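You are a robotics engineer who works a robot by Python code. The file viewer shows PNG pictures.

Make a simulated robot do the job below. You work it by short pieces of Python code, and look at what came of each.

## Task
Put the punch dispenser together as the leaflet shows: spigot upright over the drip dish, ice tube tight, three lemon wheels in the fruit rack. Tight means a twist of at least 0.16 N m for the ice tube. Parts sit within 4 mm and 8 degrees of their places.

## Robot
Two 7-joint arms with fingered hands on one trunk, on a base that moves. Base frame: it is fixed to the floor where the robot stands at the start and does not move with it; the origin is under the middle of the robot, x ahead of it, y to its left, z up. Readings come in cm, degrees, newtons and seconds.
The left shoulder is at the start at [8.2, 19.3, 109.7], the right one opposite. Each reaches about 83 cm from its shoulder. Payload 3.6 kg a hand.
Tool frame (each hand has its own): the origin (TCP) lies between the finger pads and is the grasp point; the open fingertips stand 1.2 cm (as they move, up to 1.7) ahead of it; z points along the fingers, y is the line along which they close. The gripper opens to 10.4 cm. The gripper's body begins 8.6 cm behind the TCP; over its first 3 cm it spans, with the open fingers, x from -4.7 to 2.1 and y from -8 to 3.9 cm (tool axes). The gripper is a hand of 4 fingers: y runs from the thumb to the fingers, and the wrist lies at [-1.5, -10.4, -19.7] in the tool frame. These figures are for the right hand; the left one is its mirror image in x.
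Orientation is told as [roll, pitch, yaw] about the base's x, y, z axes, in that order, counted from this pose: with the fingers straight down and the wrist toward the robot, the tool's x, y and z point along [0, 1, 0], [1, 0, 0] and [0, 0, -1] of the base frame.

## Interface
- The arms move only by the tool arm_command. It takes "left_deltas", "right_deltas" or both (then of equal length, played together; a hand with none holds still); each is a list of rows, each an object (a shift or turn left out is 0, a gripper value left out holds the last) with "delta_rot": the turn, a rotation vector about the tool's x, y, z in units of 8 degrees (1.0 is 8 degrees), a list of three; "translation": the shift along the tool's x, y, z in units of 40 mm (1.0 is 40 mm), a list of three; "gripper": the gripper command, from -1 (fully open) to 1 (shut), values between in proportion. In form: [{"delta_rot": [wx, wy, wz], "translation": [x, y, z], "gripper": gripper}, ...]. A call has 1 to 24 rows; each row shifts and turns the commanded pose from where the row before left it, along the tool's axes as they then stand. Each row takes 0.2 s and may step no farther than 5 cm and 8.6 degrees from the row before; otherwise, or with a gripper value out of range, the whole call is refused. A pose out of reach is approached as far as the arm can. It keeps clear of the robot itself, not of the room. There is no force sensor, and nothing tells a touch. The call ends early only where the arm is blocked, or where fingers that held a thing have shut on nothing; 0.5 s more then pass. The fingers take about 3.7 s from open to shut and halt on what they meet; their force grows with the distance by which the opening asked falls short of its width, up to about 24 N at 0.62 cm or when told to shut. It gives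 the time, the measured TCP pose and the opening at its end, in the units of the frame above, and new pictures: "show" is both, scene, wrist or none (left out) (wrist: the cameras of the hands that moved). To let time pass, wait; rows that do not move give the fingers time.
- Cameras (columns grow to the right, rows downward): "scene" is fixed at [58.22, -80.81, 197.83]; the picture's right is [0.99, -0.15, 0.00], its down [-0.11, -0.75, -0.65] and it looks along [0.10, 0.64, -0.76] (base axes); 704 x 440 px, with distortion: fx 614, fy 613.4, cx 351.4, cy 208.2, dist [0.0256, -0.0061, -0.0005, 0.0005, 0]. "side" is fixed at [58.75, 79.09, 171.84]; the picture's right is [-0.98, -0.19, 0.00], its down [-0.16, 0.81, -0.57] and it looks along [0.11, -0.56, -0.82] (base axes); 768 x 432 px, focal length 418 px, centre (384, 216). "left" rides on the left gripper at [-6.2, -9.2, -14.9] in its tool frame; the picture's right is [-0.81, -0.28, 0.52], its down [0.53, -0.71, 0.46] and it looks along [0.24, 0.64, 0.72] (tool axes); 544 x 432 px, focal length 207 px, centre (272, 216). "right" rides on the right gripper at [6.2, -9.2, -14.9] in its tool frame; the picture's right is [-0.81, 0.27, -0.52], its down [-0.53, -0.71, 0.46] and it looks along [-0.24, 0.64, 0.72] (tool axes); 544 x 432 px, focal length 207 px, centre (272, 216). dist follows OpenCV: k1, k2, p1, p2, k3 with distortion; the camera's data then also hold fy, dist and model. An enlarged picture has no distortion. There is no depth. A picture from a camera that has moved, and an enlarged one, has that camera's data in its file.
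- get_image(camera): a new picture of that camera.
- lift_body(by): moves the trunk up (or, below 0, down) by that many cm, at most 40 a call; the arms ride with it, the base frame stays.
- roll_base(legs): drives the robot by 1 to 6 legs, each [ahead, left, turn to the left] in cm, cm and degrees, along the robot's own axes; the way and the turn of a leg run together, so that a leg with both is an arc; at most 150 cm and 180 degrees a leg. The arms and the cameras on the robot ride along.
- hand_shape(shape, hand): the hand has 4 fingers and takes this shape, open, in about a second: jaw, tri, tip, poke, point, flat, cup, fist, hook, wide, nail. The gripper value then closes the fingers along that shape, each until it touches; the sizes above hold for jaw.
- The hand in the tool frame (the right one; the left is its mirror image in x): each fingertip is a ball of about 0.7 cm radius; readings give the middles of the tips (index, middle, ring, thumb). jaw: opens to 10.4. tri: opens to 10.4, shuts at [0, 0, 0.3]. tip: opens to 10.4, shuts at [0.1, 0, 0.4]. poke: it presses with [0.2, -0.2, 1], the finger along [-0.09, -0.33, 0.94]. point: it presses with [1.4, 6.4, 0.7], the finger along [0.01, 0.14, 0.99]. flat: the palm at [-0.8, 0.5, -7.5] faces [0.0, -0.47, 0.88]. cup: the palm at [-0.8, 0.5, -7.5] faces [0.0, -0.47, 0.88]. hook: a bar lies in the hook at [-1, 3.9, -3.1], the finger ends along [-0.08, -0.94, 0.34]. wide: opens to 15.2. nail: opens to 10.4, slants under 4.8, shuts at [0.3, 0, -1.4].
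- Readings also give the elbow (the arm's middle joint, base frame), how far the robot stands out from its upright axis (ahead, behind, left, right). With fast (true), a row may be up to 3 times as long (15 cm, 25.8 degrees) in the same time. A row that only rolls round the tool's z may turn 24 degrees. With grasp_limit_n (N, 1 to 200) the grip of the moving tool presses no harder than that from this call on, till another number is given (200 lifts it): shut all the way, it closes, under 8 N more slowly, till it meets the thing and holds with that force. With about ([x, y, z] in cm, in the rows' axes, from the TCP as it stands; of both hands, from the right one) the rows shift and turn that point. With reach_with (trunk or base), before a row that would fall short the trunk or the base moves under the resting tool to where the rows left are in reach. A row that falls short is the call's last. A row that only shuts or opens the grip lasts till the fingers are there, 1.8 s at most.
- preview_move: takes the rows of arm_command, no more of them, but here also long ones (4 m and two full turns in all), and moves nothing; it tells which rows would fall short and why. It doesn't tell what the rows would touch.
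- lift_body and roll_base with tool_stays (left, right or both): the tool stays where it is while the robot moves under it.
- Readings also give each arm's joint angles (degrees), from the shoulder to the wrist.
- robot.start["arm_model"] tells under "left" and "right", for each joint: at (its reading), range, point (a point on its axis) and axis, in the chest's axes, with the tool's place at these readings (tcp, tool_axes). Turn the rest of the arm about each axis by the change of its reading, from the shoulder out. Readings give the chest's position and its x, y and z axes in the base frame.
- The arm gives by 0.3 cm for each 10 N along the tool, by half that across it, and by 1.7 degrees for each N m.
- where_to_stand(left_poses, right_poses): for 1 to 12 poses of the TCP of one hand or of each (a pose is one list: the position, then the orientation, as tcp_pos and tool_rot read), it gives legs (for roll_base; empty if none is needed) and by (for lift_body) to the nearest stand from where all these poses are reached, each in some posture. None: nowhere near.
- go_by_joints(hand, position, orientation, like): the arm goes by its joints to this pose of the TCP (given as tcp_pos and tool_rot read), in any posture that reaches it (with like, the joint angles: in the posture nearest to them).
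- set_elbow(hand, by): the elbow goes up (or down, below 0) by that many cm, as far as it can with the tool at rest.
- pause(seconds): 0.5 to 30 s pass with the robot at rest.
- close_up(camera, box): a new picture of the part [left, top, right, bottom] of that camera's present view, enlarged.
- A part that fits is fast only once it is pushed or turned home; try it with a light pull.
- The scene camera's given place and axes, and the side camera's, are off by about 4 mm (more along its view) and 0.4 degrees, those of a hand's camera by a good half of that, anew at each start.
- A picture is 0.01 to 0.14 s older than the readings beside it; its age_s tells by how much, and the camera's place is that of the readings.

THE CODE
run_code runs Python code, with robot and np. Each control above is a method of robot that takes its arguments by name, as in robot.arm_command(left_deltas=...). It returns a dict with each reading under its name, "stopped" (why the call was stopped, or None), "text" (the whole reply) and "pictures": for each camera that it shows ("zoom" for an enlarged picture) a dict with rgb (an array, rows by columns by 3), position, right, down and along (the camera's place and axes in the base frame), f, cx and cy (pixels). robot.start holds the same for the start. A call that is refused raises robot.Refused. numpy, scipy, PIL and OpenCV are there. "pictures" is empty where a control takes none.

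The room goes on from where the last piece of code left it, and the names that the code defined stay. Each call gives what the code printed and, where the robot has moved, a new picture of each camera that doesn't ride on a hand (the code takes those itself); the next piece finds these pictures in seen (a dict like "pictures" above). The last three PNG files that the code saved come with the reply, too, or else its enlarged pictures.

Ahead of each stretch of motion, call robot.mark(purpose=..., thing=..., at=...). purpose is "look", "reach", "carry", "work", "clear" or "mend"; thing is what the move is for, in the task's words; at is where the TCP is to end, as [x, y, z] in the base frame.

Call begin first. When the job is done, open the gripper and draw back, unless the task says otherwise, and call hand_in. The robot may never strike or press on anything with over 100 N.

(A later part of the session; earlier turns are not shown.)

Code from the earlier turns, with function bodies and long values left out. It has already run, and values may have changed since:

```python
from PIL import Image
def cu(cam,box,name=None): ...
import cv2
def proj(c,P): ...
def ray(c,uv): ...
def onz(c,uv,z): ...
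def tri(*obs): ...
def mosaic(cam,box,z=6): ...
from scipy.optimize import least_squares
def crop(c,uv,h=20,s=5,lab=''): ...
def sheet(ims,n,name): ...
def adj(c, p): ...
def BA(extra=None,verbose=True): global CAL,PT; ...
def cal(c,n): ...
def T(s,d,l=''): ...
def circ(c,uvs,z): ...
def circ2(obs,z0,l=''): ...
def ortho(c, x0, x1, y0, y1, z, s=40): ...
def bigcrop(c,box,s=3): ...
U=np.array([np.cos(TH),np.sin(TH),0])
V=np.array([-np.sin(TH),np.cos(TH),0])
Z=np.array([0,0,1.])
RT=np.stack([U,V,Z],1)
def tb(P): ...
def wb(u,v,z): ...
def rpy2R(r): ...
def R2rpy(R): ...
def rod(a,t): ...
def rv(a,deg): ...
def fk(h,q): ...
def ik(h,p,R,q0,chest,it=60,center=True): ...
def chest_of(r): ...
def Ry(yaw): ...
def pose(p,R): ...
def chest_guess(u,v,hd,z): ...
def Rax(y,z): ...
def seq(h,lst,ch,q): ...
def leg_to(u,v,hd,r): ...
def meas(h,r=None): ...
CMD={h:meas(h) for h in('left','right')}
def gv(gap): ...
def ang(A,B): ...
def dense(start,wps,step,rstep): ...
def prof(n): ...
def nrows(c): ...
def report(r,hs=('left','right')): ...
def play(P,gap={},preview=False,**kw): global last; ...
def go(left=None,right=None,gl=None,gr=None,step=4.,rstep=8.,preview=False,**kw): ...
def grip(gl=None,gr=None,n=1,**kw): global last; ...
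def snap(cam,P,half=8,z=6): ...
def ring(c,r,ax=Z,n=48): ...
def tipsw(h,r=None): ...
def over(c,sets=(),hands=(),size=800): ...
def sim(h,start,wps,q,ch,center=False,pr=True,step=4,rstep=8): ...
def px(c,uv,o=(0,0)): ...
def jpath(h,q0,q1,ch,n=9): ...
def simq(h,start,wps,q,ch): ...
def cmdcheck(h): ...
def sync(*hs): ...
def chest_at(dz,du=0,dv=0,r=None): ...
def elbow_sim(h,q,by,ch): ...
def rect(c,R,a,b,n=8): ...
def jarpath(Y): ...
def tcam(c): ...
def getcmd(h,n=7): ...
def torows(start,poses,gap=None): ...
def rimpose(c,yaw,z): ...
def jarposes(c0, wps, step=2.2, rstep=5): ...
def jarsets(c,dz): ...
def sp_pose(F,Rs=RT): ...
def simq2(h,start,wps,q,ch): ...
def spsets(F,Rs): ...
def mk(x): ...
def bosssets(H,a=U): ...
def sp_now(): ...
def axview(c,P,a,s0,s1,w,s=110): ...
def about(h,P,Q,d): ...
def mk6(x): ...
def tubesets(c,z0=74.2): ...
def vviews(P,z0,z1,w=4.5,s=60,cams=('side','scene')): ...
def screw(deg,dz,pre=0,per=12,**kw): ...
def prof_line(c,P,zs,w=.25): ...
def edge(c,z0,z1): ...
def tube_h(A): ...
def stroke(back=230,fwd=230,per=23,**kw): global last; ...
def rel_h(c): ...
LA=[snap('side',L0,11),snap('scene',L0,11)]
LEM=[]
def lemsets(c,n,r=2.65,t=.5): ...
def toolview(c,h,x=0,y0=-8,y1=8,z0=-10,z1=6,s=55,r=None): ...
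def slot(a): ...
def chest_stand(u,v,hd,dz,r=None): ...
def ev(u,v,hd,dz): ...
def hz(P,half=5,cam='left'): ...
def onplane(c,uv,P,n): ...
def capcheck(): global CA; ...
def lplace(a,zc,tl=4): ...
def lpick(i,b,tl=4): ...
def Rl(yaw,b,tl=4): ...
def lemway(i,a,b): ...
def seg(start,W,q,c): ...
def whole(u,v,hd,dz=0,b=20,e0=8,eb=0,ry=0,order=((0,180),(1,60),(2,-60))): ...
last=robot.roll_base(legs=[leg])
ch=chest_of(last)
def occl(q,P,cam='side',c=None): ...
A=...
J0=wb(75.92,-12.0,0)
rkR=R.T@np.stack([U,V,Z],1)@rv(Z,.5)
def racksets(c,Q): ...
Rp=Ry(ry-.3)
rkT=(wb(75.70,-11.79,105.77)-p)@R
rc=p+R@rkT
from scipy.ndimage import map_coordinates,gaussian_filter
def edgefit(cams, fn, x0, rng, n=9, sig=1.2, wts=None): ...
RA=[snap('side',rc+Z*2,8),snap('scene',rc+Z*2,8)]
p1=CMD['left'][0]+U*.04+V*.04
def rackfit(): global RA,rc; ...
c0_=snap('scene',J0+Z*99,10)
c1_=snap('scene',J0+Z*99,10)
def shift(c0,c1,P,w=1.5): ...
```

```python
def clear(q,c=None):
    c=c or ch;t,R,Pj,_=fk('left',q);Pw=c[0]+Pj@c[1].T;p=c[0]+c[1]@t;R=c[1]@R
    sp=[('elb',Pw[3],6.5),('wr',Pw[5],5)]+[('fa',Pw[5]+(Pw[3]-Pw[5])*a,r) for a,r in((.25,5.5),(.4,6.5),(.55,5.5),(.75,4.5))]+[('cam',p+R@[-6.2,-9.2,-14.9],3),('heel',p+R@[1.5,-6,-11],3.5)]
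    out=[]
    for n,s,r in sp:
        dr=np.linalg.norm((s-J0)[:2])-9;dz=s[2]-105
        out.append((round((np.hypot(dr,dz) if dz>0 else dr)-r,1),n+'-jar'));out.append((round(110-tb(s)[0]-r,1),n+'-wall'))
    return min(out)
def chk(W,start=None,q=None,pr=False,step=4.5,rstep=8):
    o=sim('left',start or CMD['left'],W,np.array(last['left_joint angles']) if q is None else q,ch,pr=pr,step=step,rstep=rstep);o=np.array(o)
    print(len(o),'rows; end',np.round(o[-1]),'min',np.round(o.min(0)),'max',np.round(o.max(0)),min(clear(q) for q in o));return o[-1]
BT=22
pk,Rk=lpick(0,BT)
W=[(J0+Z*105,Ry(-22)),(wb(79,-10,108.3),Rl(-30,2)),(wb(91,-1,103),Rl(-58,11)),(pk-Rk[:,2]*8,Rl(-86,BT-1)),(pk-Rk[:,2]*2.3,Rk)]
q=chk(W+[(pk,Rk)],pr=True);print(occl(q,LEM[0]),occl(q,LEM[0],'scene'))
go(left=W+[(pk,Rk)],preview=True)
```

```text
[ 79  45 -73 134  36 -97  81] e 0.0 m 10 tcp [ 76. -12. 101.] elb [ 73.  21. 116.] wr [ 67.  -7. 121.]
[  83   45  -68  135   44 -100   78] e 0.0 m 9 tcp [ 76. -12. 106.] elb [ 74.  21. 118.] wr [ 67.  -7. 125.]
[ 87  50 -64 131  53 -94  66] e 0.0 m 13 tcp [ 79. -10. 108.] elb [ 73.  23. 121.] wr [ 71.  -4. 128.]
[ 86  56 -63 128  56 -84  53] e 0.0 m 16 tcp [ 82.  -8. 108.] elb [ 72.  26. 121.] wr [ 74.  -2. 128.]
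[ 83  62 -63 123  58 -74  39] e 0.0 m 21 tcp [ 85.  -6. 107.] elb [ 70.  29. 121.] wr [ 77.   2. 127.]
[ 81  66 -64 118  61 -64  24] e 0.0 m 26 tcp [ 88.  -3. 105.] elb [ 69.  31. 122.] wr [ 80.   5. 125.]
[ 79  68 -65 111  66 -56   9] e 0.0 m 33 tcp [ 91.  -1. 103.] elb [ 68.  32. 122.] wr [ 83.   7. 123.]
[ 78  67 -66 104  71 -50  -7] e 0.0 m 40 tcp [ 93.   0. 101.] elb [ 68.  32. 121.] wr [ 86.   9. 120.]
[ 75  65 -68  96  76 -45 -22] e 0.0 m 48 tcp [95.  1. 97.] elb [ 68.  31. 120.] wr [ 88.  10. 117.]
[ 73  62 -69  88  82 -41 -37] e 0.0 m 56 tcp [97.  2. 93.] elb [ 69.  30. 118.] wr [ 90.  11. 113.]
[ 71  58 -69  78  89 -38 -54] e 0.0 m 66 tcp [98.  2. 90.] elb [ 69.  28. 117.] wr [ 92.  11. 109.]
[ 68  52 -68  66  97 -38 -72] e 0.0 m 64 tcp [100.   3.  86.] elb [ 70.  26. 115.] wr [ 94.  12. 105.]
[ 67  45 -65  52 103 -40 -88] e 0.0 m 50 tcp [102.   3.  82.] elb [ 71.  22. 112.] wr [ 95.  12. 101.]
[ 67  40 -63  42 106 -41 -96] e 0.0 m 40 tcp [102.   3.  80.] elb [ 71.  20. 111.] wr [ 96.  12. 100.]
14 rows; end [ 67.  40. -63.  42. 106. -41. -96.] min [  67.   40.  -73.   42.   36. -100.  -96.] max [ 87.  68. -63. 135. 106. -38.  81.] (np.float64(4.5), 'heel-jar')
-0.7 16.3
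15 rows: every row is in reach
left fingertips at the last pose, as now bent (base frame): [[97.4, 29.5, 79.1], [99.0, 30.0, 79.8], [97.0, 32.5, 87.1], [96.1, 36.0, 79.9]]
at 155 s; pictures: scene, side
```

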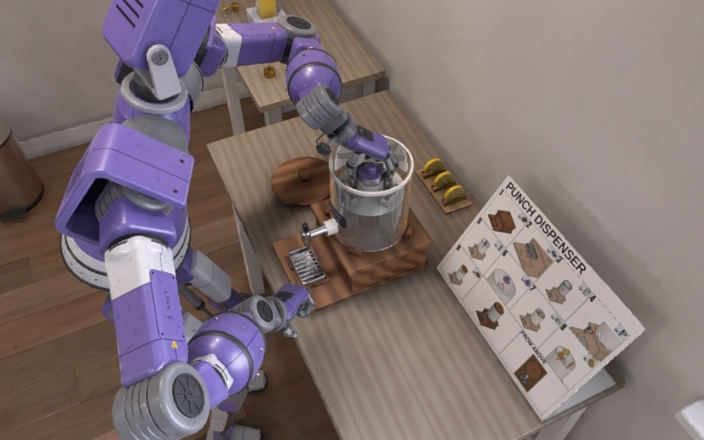

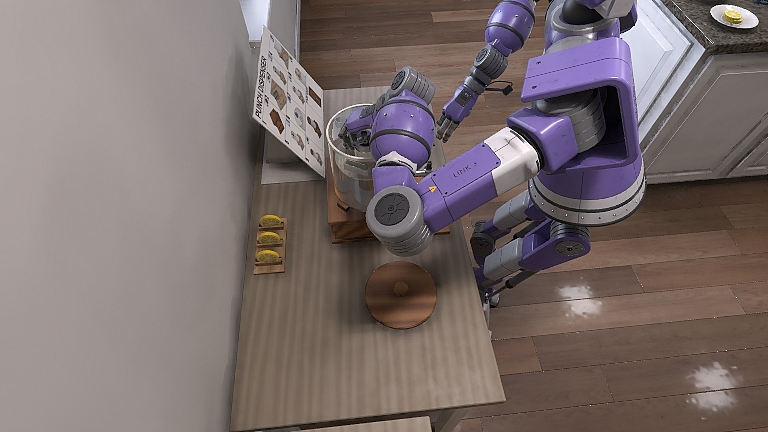

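```python
robot.mark(purpose='clear',thing='fruit rack',at=[float(a) for a in J0+Z*106])
play({'left':[(p1-Z*6.25,Rp)]*3},{'left':6.2})
robot.mark(purpose='reach',thing='first lemon wheel',at=[float(a) for a in pk])
W[0]=(p1-Z*.5,Ry(-22))
go(left=W,gl=(2.6,4),step=4.5)
def jarlook():
    global A
    A=[snap('side',J0+Z*100,10.5),snap('scene',J0+Z*100,10.5)]
    sheet([over(c,racksets(RC,RQ)+[ring(J0+Z*105,9.01),ring(J0+Z*102.21,2.45,n=30)],size=1000) for c in A],2,'a.png')
RC=J0+Z*96.75;RQ=np.stack([U,V,Z],1)
jarlook()
def lemsets(c,n,r=2.62,t=.45): return [ring(c+n*t,r,n,36),ring(c-n*t,r,n,36)]
LEM=[l-Z*.05 for l in LEM]
def lemlook(P,n=V,half=6):
    global LA
    LA=[snap('side',P+Z*1.5,half),snap('scene',P+Z*1.5,half),hz(P+Z,half-1)]
    sheet([over(c,lemsets(P,n),['left'],size=660) for c in LA],3,'b.png')
lemlook(LEM[0])
```

```text
t 155.9 stopped None chest [35.44, 4.95, 127.61]
left pos [76.25 10.51 99.93] tb [ 76.03 -11.98  99.93] rot [0.2, -0.1, -3.5] gap 6.09 err [-0.03  0.06  0.08] [ 0.19 -0.11  0.  ]
   q [76.9, 44.8, -74.0, 132.6, 33.6, -95.7, 81.5] elb [ 72.37  20.95 115.64] tips [[-0.91, 3.7, 0.41], [0.9, 3.76, 0.45], [2.44, -0.46, -6.28], [-0.03, -4.02, 0.3]]
["left joints allow a turn about the tool's z of: [250.0, -80.0]"]
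t 159.0 stopped None chest [35.44, 4.98, 127.36]
left pos [96.4  32.28 81.89] tb [101.62   3.04  81.89] rot [21.9, 3.6, -71.8] gap 2.49 err [ 0.06  0.05 -0.29] [-0.15  0.11 -0.09]
   q [66.0, 44.3, -62.4, 51.3, 101.0, -40.9, -88.0] elb [ 70.51  21.62 112.05] tips [[-0.97, 2.0, 0.44], [0.92, 1.96, 0.42], [2.55, -0.68, -5.57], [-0.05, -2.13, 0.4]]
["left joints allow a turn about the tool's z of: [30.0, -20.0]"]
at 159 s; pictures: scene, side, a.png, b.png
```

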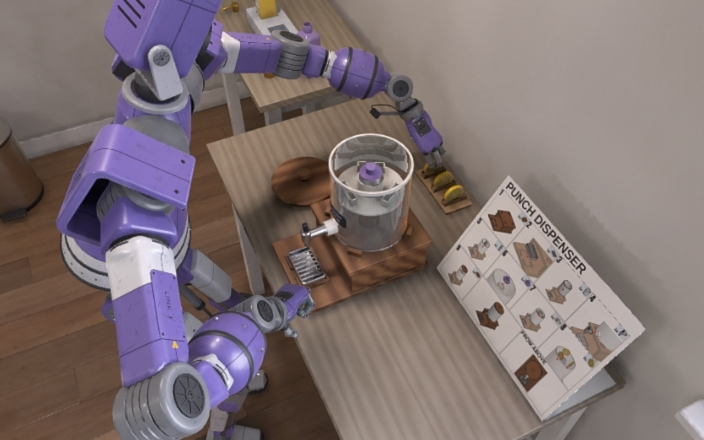

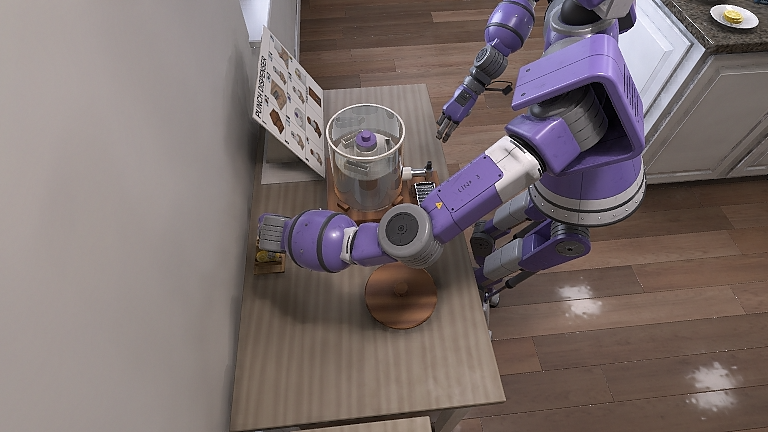

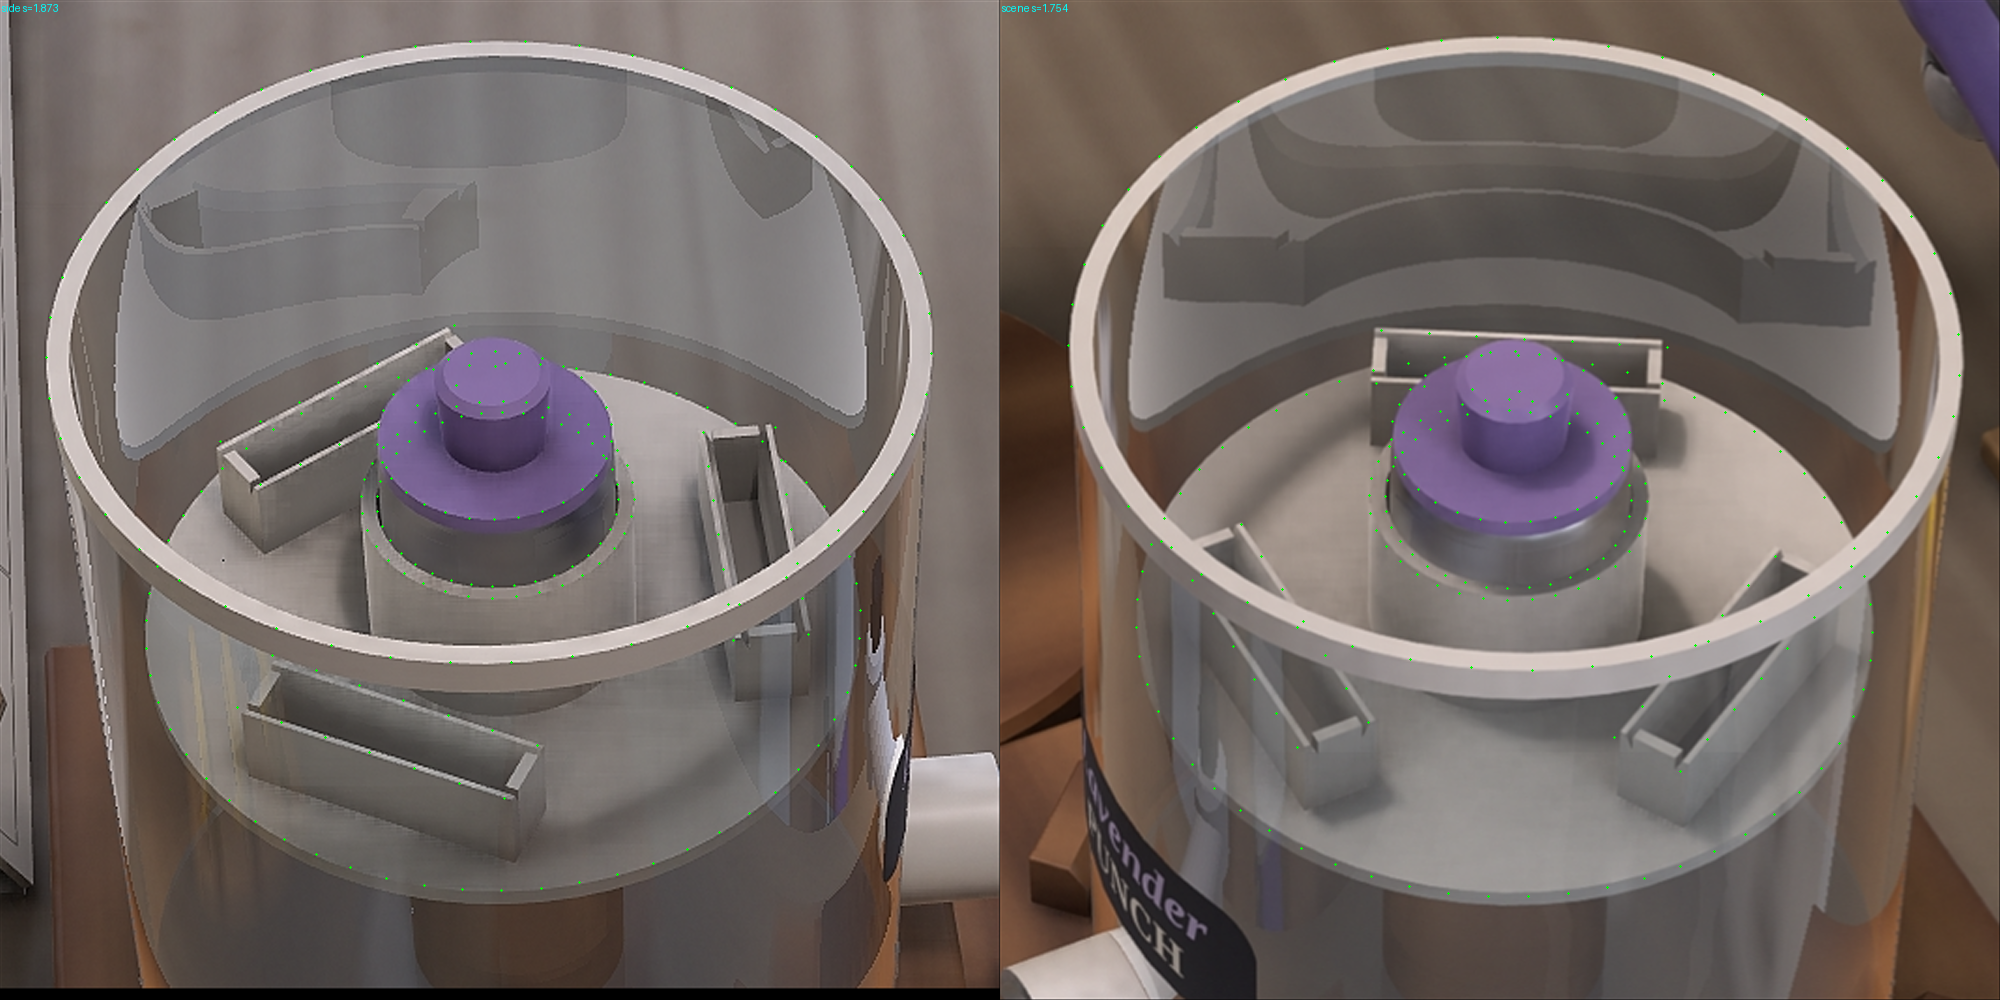

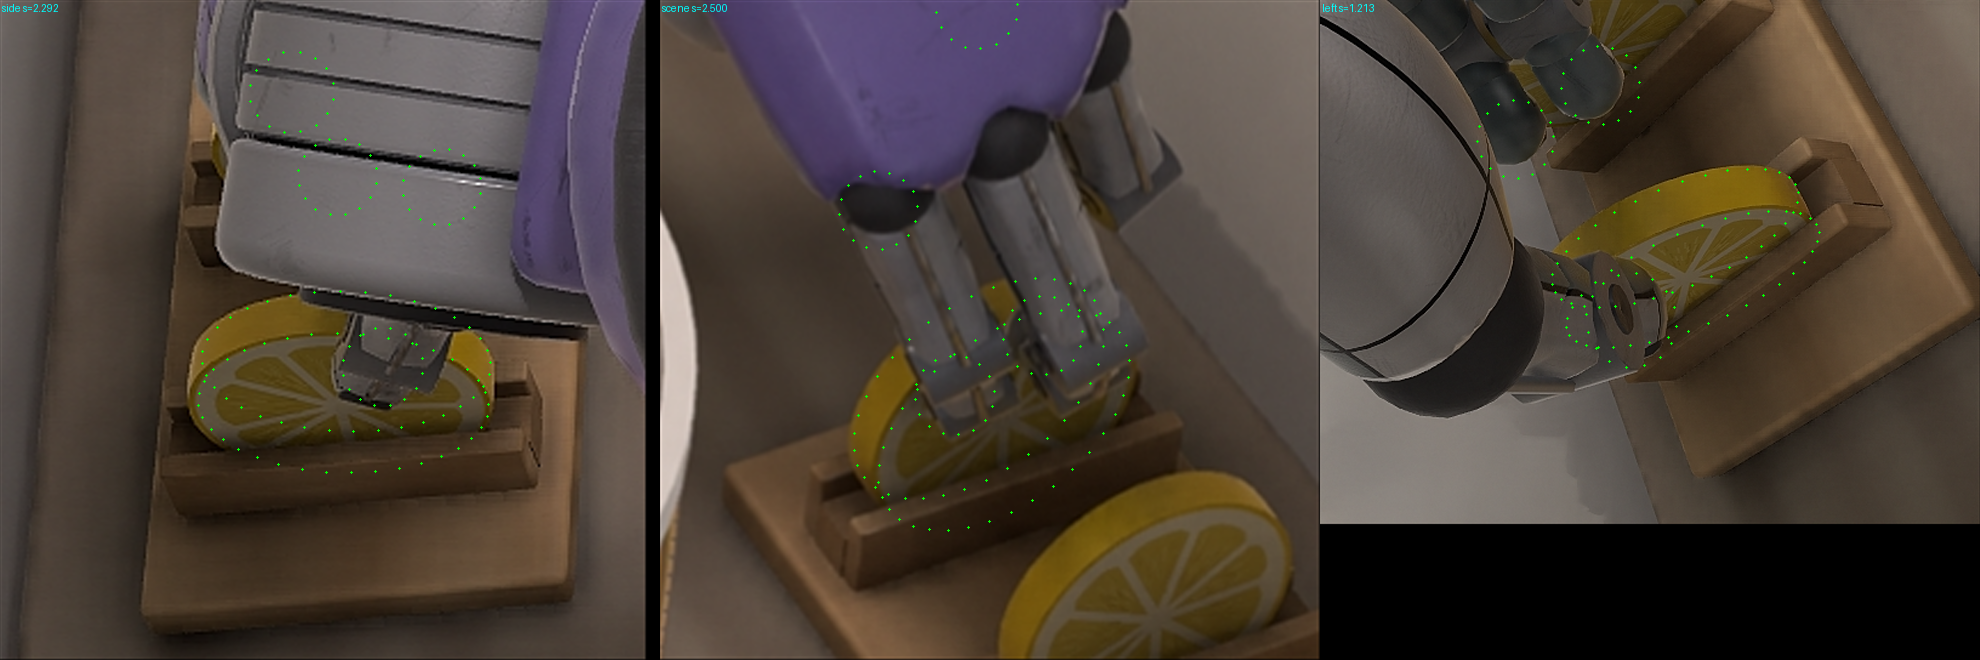

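```python
obs=[(0,-60,6.3,-1,(447,328)),(0,-60,6.3,1,(219,452)),(0,-60,4.7,1,(254,490)),(0,180,4.7,1,(704,432)),(0,180,6.3,1,(772,426)),(0,60,6.3,-1,(243,711)),(0,60,6.3,1,(515,797)),(0,60,4.7,1,(544,747)),
(1,60,6.3,1,(1375,327)),(1,60,6.3,-1,(1663,341)),(1,60,4.7,1,(1371,380)),(1,60,4.7,-1,(1660,394)),(1,180,4.7,-1,(1242,523)),(1,180,4.7,1,(1374,720)),(1,180,6.3,1,(1302,747)),(1,-60,4.7,1,(1778,549)),(1,-60,4.7,-1,(1621,736)),(1,-60,6.3,-1,(1685,765))]
def res(x): return np.concatenate([proj(A[c],x[:3]+RT@rv(Z,a+x[3])@[x[4]+(r-5.5)*x[6],t*x[5],0])*A[c]['s']+[1000*c,0]-uv for c,a,r,t,uv in obs])
s=least_squares(res,[*(J0+Z*98.75),0,5.5,3.09,1]);print(tb(s.x[:3]),s.x[3:],np.abs(s.fun).max())
RC=s.x[:3]-Z*2;RYAW=s.x[3];RQ=RT@rv(Z,RYAW);SR=s.x[4]
go(left=[(pk+Z*.05,Rk)],gl=2.0,step=1.5)
lemlook(LEM[0]);Image.open('b.png').save('a.png')
grip(gl=0,grasp_limit_n=6)
lemlook(LEM[0])
```

```text
[ 75.94 -11.92  98.78] [1.18 5.5  3.11 0.96] 3.904860431169709
t 159.8 stopped None chest [35.45, 4.97, 127.36]
left pos [97.29 32.58 80.03] tb [102.55   3.07  80.03] rot [21.9, 3.6, -71.7] gap 2.18 err [ 0.17 -0.05 -0.07] [-0.15  0.11  0.01]
   q [66.0, 39.0, -59.7, 40.9, 103.6, -42.3, -96.5] elb [ 70.96  19.29 111.16] tips [[-0.8, 1.52, 0.32], [0.84, 1.36, 0.22], [2.57, -0.67, -5.77], [-0.07, -1.19, 0.12]]
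["left joints allow a turn about the tool's z of: [10.0, -20.0]"]
t 162.2 stopped None chest [35.45, 4.96, 127.36]
left pos [97.29 32.55 80.03] tb [102.55   3.04  80.03] rot [21.8, 3.7, -71.7] gap 0.43 err [ 0.17 -0.08 -0.07] [-0.09  0.23  0.02]
   q [66.0, 39.1, -59.8, 41.1, 103.5, -42.2, -96.2] elb [ 70.84  19.39 111.03] tips [[-0.91, 0.29, 0.43], [0.81, 0.68, 0.4], [2.52, -0.68, -5.95], [0.03, -1.4, 0.29]]
["left joints allow a turn about the tool's z of: [10.0, -20.0]"]
at 162 s; pictures: scene, side, a.png, b.png
```

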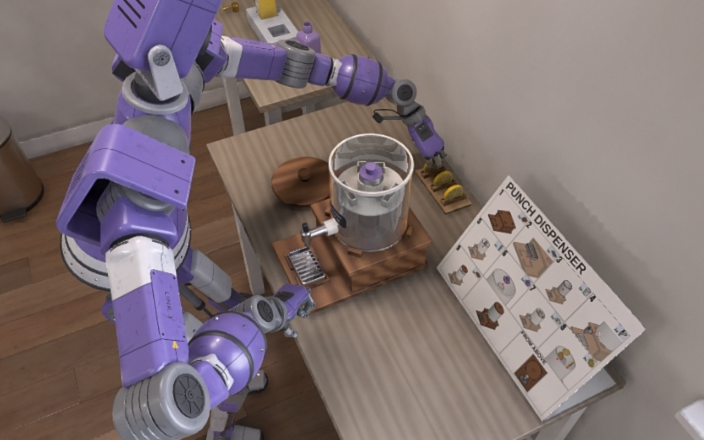

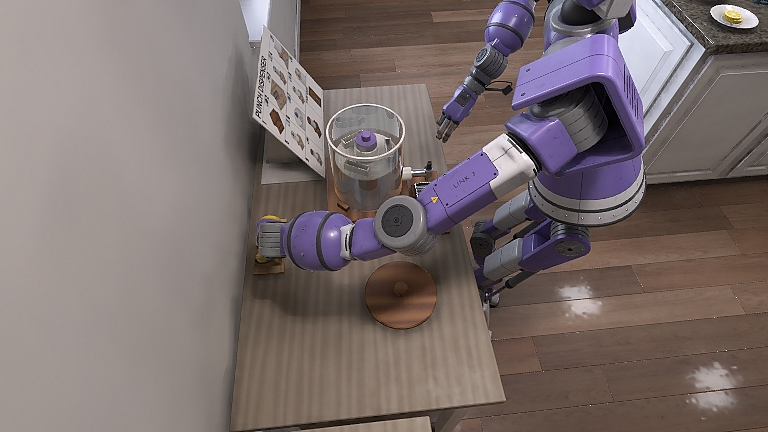

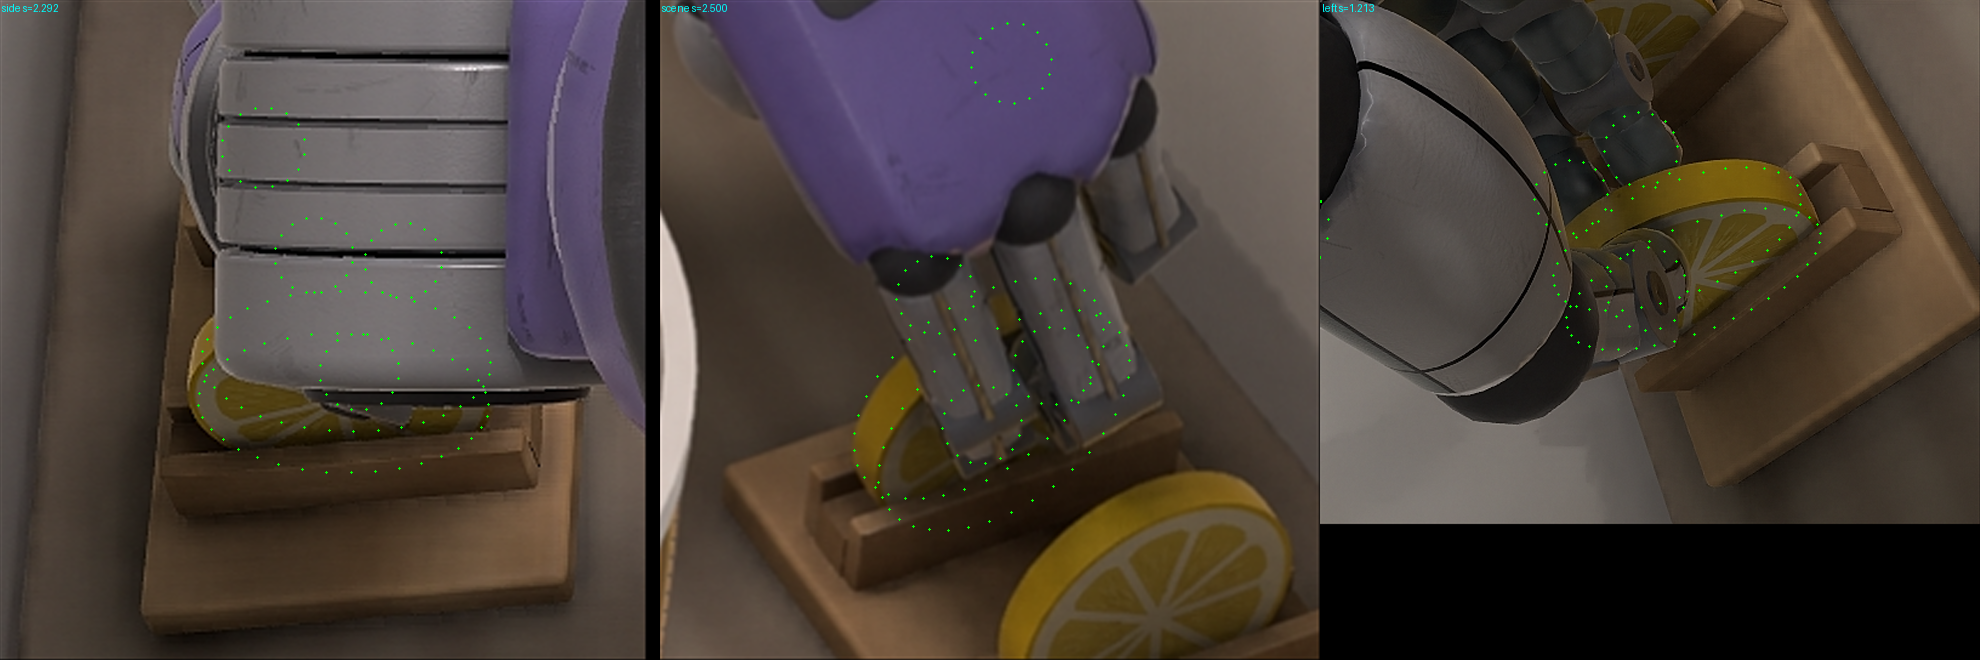

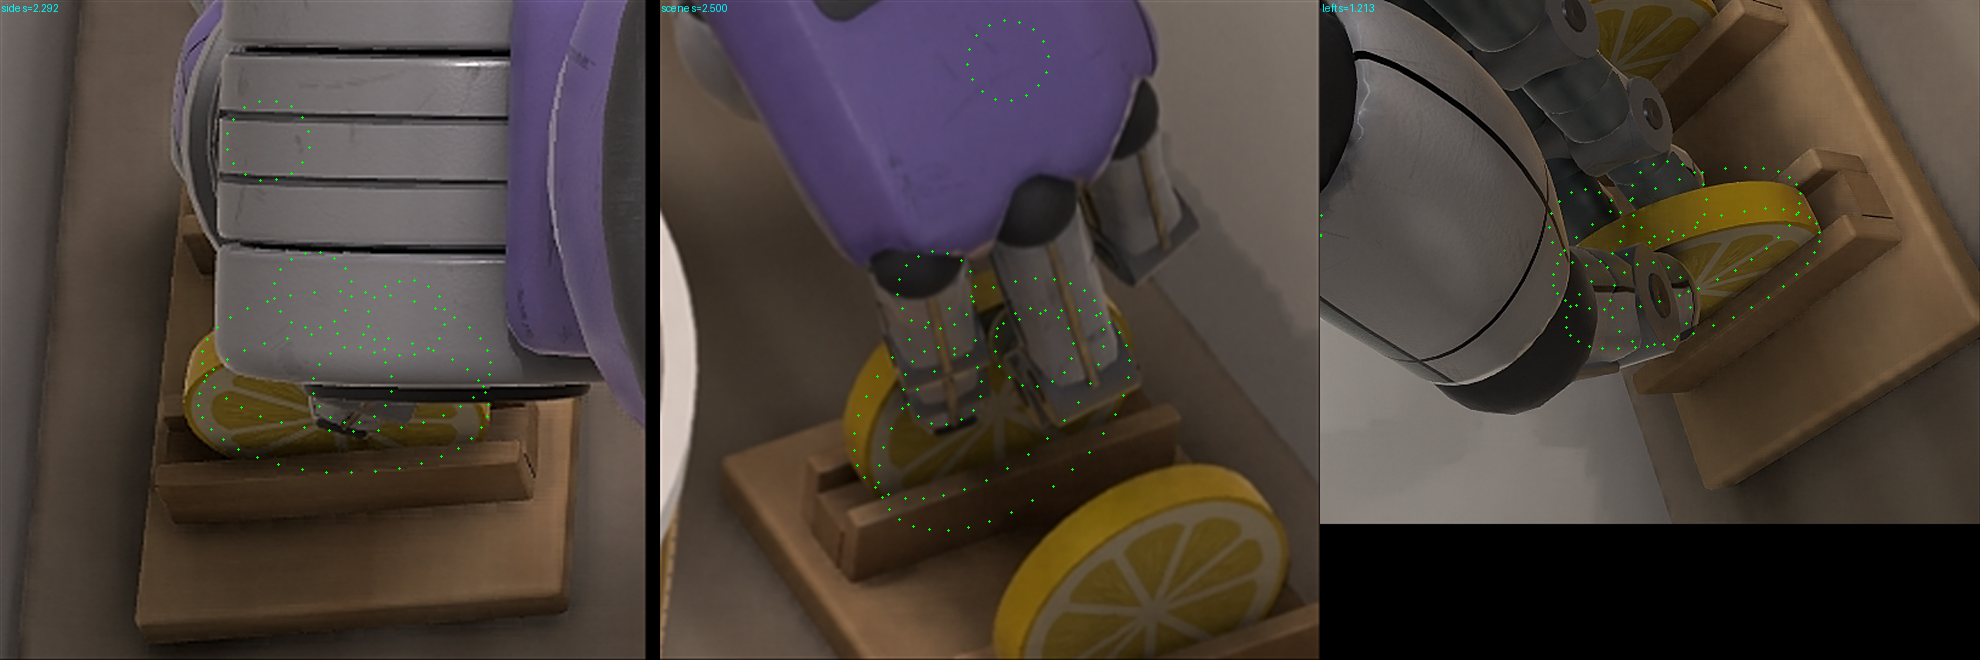

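```python
p1=CMD['left'][0]
robot.mark(purpose='carry',thing='first lemon wheel',at=[float(a) for a in lplace(180,100.2)[0]])
play({'left':[(p1+Z*d-V*v,Rk) for d,v in((.3,.1),(1,.15),(2,.15),(3.2,.15))]})
p,R=meas('left');P=p+R@[0,-.2,2.4];lemlook(P)
c=snap('scene',wb(103,-2,79),11);Image.fromarray(over(c,sum([lemsets(l,V) for l in LEM[1:]],[]),size=900)).save('a.png')
```

```text
t 163.4 stopped None chest [35.37, 4.97, 127.57]
left pos [97.28 32.39 83.33] tb [102.49   2.89  83.33] rot [21.9, 3.8, -71.7] gap 0.44 err [ 0.12 -0.1   0.03] [0.04 0.17 0.01]
   q [68.5, 44.5, -64.7, 51.0, 101.9, -41.6, -87.2] elb [ 70.91  22.09 112.72] tips [[-0.91, 0.29, 0.43], [0.87, 0.59, 0.27], [2.51, -0.4, -6.43], [0.03, -1.4, 0.29]]
["left joints allow a turn about the tool's z of: [30.0, -20.0]"]
at 163 s; pictures: scene, side, b.png, a.png
```

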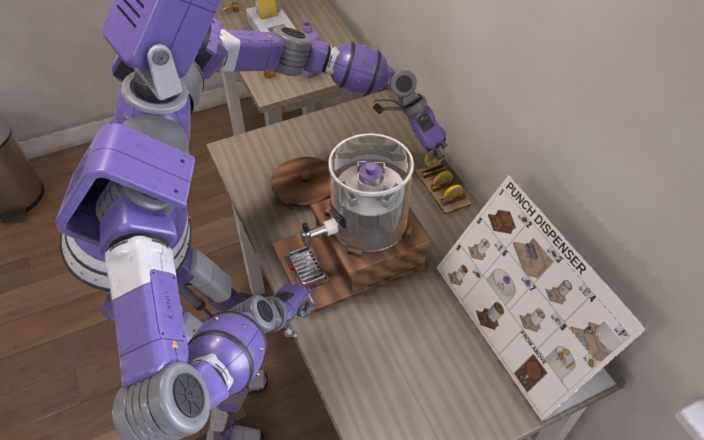

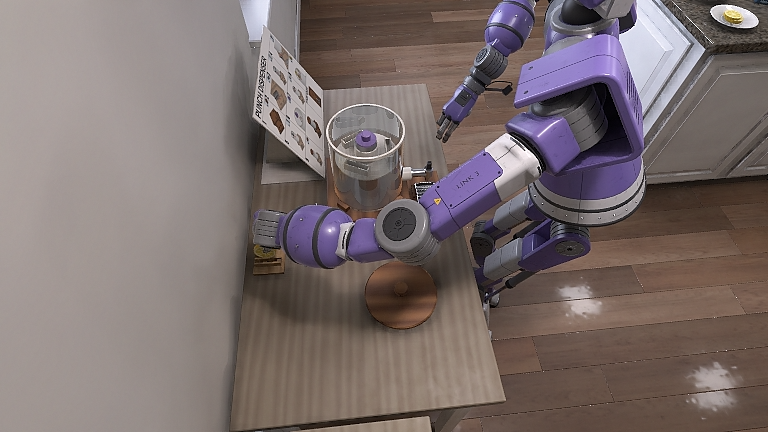

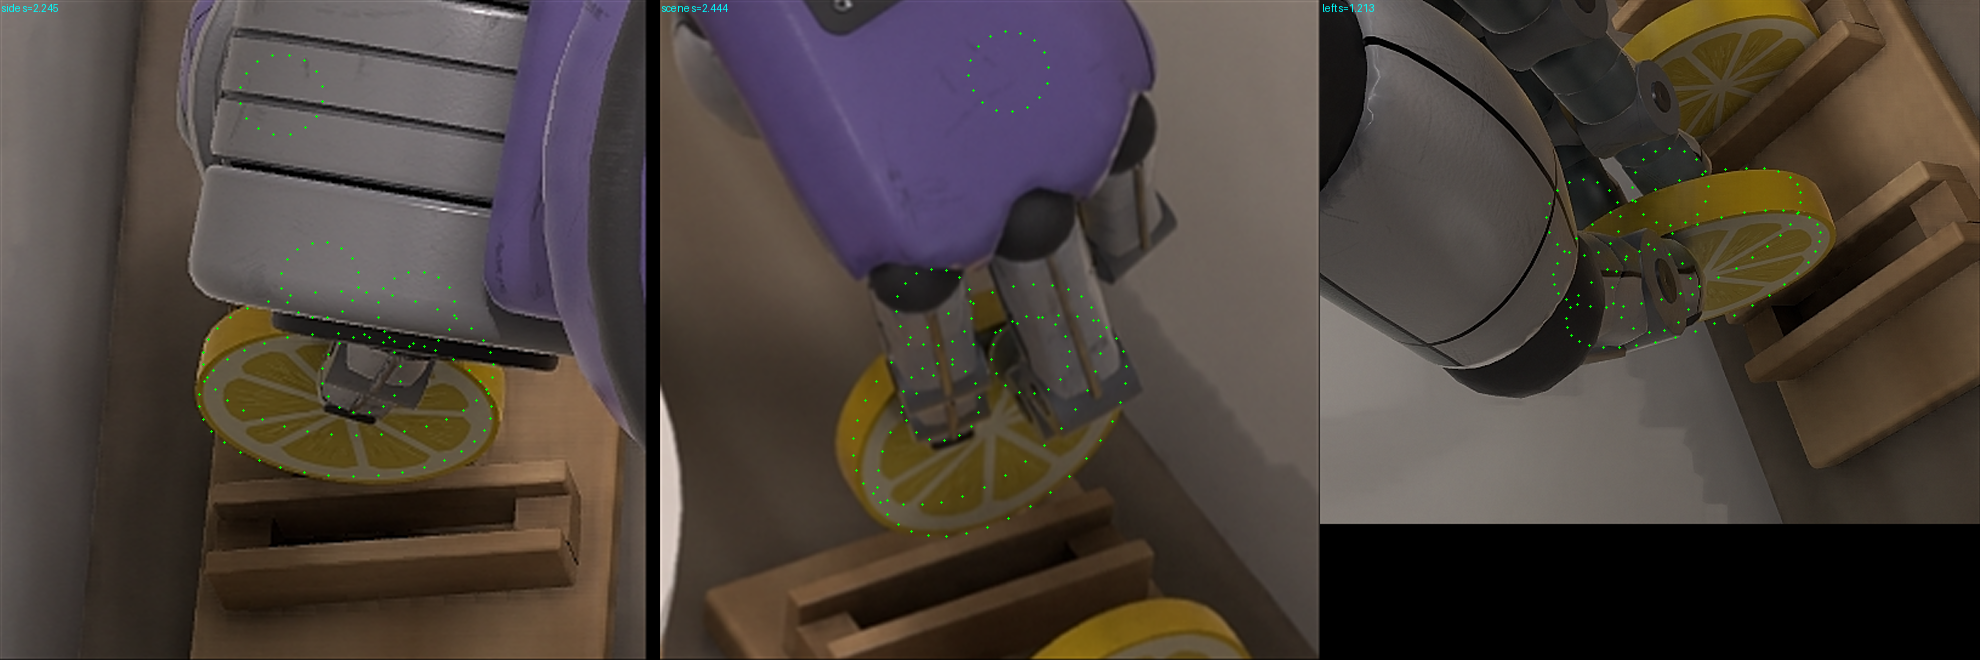

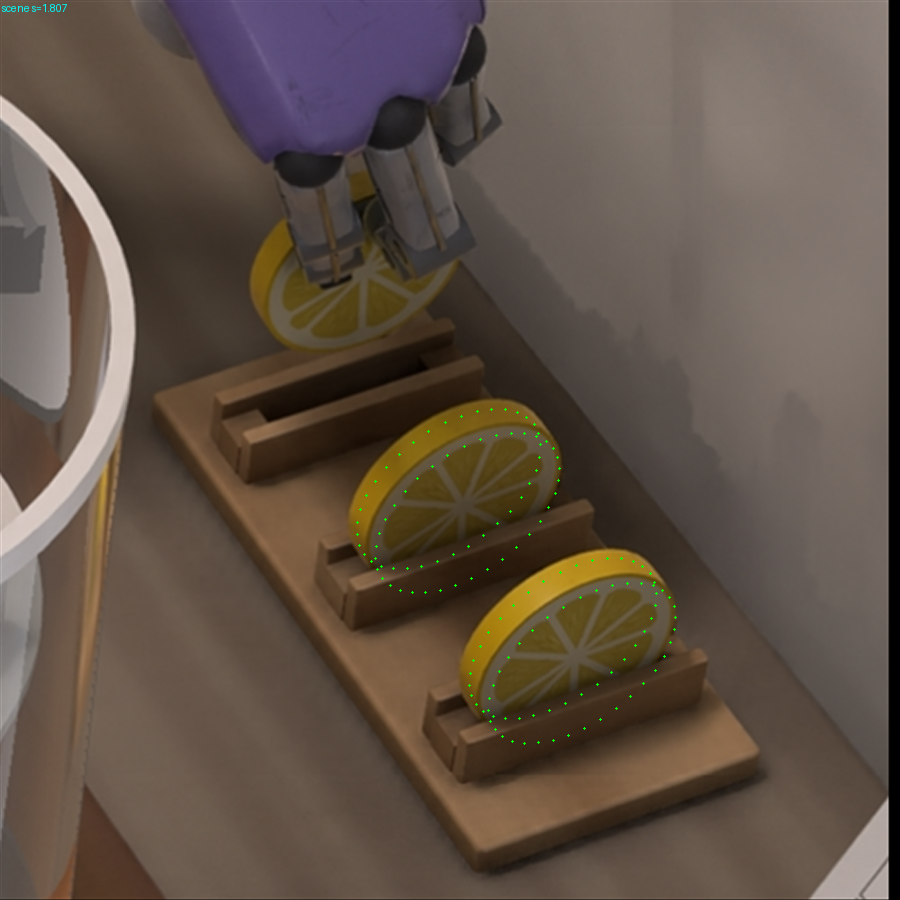

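```python
LR=2.62
def lemfit(cams,P,n,a0=(0,0),rng=(.3,.3,.3,6,6)):
    n=n/np.linalg.norm(n);t=np.cross(Z,n);t/=np.linalg.norm(t)
    G=[]
    for c in cams:
        g=np.log(c['rgb'].astype(float)+8);g=np.stack([g[...,0]-g[...,2],.6*g[...,0]],-1)
        G.append([np.stack([gaussian_filter(g[...,k],1.2,order=o) for k in range(2)]) for o in((0,1),(1,0))])
    N=lambda x:rv(Z,x[3]*20)@rv(t,x[4]*20)@n
    def sc(x):
        m=N(x);tot=0
        for c,(gx,gy) in zip(cams,G):
            d0=c['position']-x[:3];sg=np.sign(d0@m)
            for s_ in(1,-1):
                C=x[:3]+m*.45*sg*s_;Q=ring(C,LR,m,90);uv=proj(c,Q);d=np.roll(uv,-1,0)-np.roll(uv,1,0);d/=np.linalg.norm(d,axis=1,keepdims=True)
                v=np.stack([map_coordinates(gx[k],uv.T[::-1],order=1)*d[:,1]-map_coordinates(gy[k],uv.T[::-1],order=1)*d[:,0] for k in range(2)])
                w=1 if s_==1 else ((Q-C)@d0>0)
                tot+=(np.sqrt(np.linalg.norm(v,axis=0))*w).sum()
        return -tot
    from scipy.optimize import differential_evolution
    x0=np.r_[P,np.array(a0)/20];r=np.array(rng)/[1,1,1,20,20]
    s=differential_evolution(sc,list(zip(x0-r,x0+r)),seed=1,popsize=10,maxiter=40,tol=1e-3,polish=False)
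    m=N(s.x);mt=tb(m);print('lemon',tb(s.x[:3]),'normal yaw %.1f elev %.1f'%(np.degrees(np.arctan2(mt[1],mt[0])),np.degrees(np.arcsin(mt[2]))),'score',round(s.fun,1))
    return s.x[:3],m
Lc,Ln=lemfit(LA[:2],P+V*.15,V,(7,0),(.35,.35,.35,7,9))
sheet([over(c,lemsets(Lc,Ln),size=660) for c in LA],3,'b.png')
p,R=CMD['left'];print('in tool',(Lc-p)@R,Ln@R)
```

```text
lemon [103.26   3.47  80.79] normal yaw 90.0 elev -8.3 score -80.6
in tool [-0.15 -0.26  2.67] [-0.05 -0.98  0.2 ]
at 163 s; pictures: b.png
```

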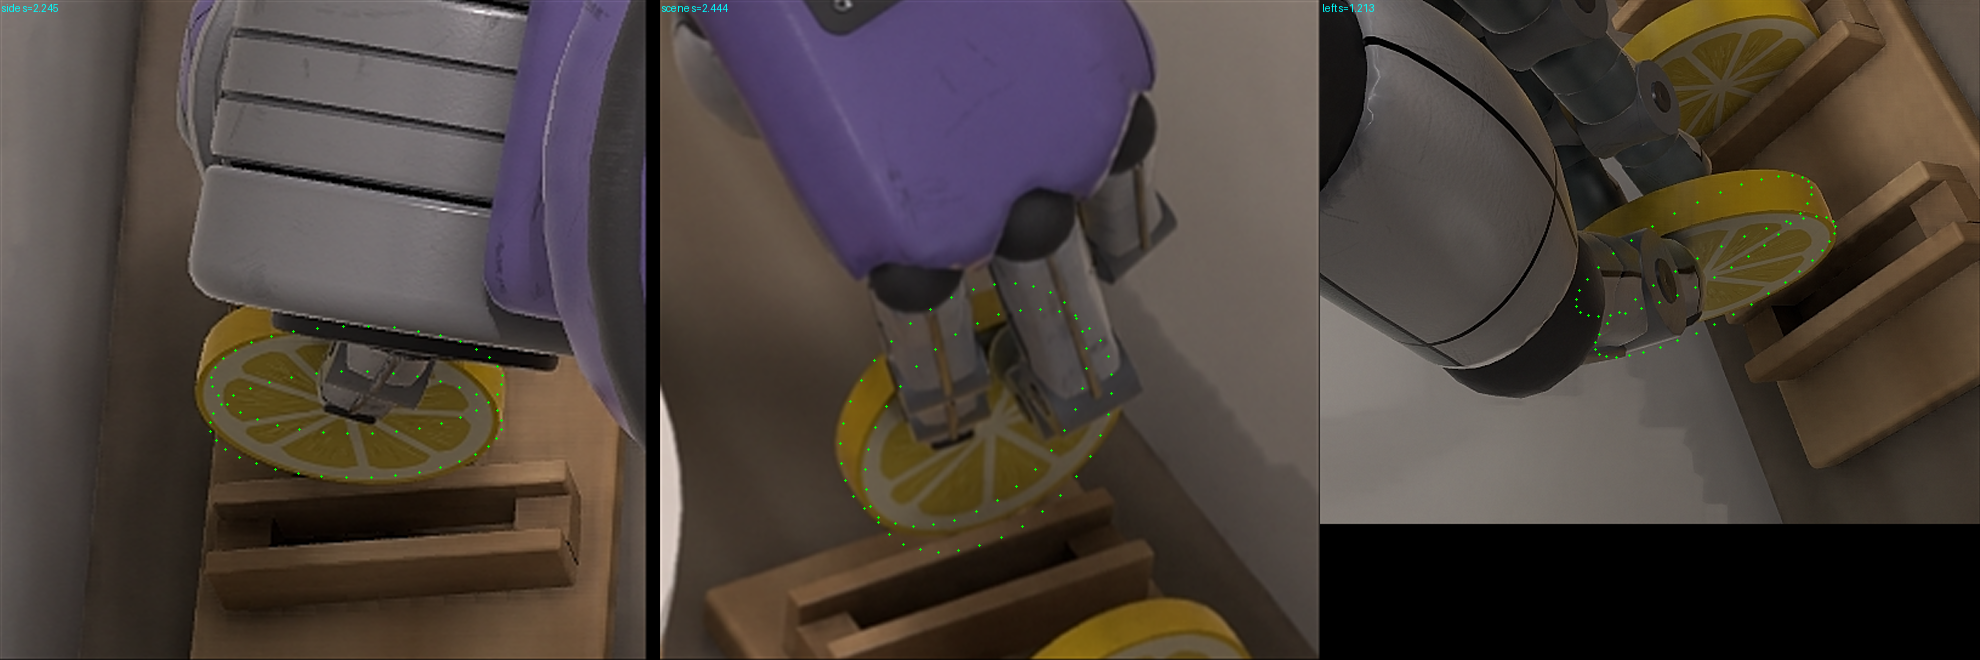

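```python
def lemman(cams,obs,P,n,w=660):
    n=n/np.linalg.norm(n);t=np.cross(Z,n);t/=np.linalg.norm(t)
    N=lambda x:rv(Z,x[3])@rv(t,x[4])@n
    def res(x):
        m=N(x);out=[x[5:8]*8,x[3:5]*.02]
        for i,k,pts in obs:
            c=cams[i];C=x[:3]+(x[5:8] if c['cam']=='left' else 0);sg=np.sign((c['position']-C)@m);pts=np.array(pts,float)-[w*i,0]
            if k==0: out.append(proj(c,C+m*.45*sg)*c['s']-pts[0]);continue
            uv=proj(c,ring(C+m*.45*sg*k,LR,m,360))*c['s'];d=np.roll(uv,-1,0)-np.roll(uv,1,0);d/=np.linalg.norm(d,axis=1,keepdims=True)
            j=np.linalg.norm(uv[None]-pts[:,None],axis=2).argmin(1);e=pts-uv[j];out.append(e[:,0]*d[j,1]-e[:,1]*d[j,0])
        return np.concatenate(out)
    s=least_squares(res,np.r_[P,0,0,0,0,0],diff_step=None,x_scale=[1,1,1,20,20,1,1,1]);m=N(s.x);mt=tb(m)
    print('lemon',tb(s.x[:3]),'normal yaw %.1f elev %.1f'%(np.degrees(np.arctan2(mt[1],mt[0])),np.degrees(np.arcsin(mt[2]))),'res',np.abs(s.fun).max().round(1),'bias',tb(s.x[5:]))
    p,R=CMD['left'];print('in tool',(s.x[:3]-p)@R,m@R)
    sheet([over(c,lemsets(s.x[:3]+(s.x[5:] if c['cam']=='left' else 0),m),size=w) for c in cams],len(cams),'c.png')
    return s.x[:3],m
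Lc,Ln=lemman(LA,[(0,1,[(196,390),(215,438),(290,476),(380,483),(460,465),(500,425),(250,338),(210,355)]),(0,-1,[(205,335),(235,311)]),
(1,1,[(857,470),(870,514),(940,536),(1020,518),(1090,465),(882,395)]),(1,0,[(992,421)]),(1,-1,[(836,445),(855,385),(885,355)]),
(2,1,[(1836,235),(1790,206),(1700,218),(1800,290),(1740,318)]),(2,-1,[(1760,169),(1680,183),(1610,215)])],P,V)
```

```text
lemon [103.3    3.35  81.11] normal yaw 84.2 elev 2.7 res 12.9 bias [-0.34 -0.02 -0.05]
in tool [ 0.01 -0.17  2.38] [ 0.11 -0.99  0.06]
at 163 s; pictures: c.png
```

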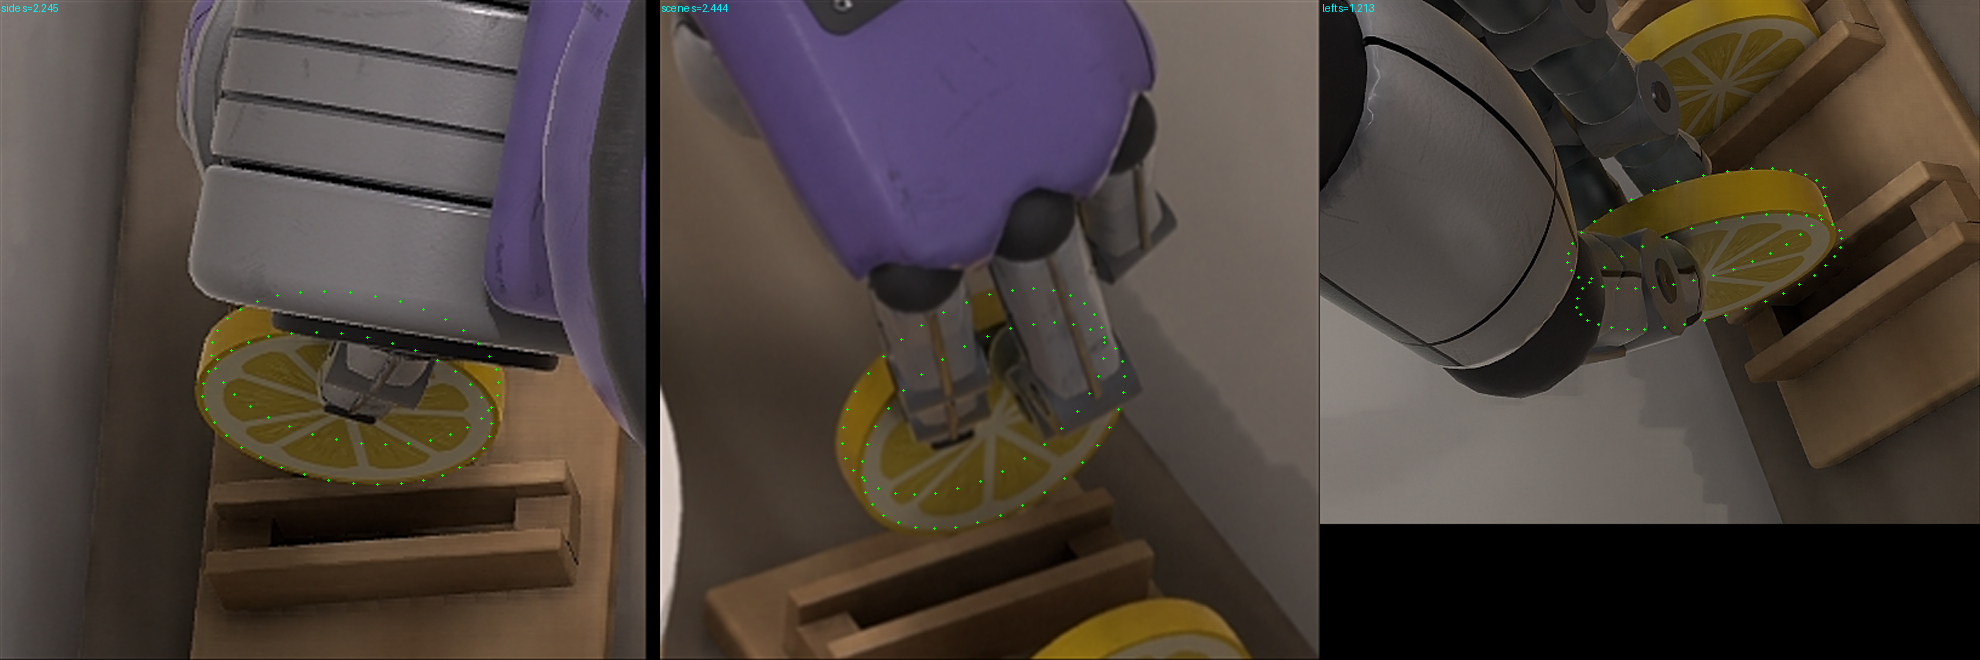

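```python
ob=[(0,1,[(196,390),(215,438),(290,476),(380,483),(460,465),(500,425),(250,338),(210,355)]),(0,-1,[(205,335),(235,311)]),
(1,1,[(857,470),(870,514),(940,536),(1020,515),(1090,460),(885,395)]),(1,0,[(992,421)]),(1,-1,[(836,445),(855,385),(885,355)]),
(2,1,[(1836,235),(1790,206),(1700,218),(1800,290),(1740,318)]),(2,-1,[(1760,169),(1680,183),(1610,215)])]
for LR in(2.66,2.75,2.7):
    Lc,Ln=lemman(LA,ob,P,V)
def lemsets(c,n,t=.45): return [ring(c+n*t,LR,n,36),ring(c-n*t,LR,n,36)]
Lc,Ln=lemman(LA,ob,P,V)
```

```text
lemon [103.29   3.35  81.14] normal yaw 85.2 elev 2.5 res 9.9 bias [-0.21 -0.05 -0.14]
in tool [ 0.01 -0.17  2.35] [ 0.09 -0.99  0.06]
lemon [103.28   3.34  81.17] normal yaw 86.6 elev 1.7 res 8.0 bias [-0.04 -0.07 -0.23]
in tool [ 0.02 -0.16  2.32] [ 0.07 -1.    0.06]
lemon [103.29   3.34  81.15] normal yaw 85.8 elev 2.2 res 9.0 bias [-0.13 -0.06 -0.18]
in tool [ 0.02 -0.16  2.34] [ 0.08 -0.99  0.06]
lemon [103.29   3.34  81.15] normal yaw 85.8 elev 2.2 res 9.0 bias [-0.13 -0.06 -0.18]
in tool [ 0.02 -0.16  2.34] [ 0.08 -0.99  0.06]
at 163 s; pictures: c.png
```

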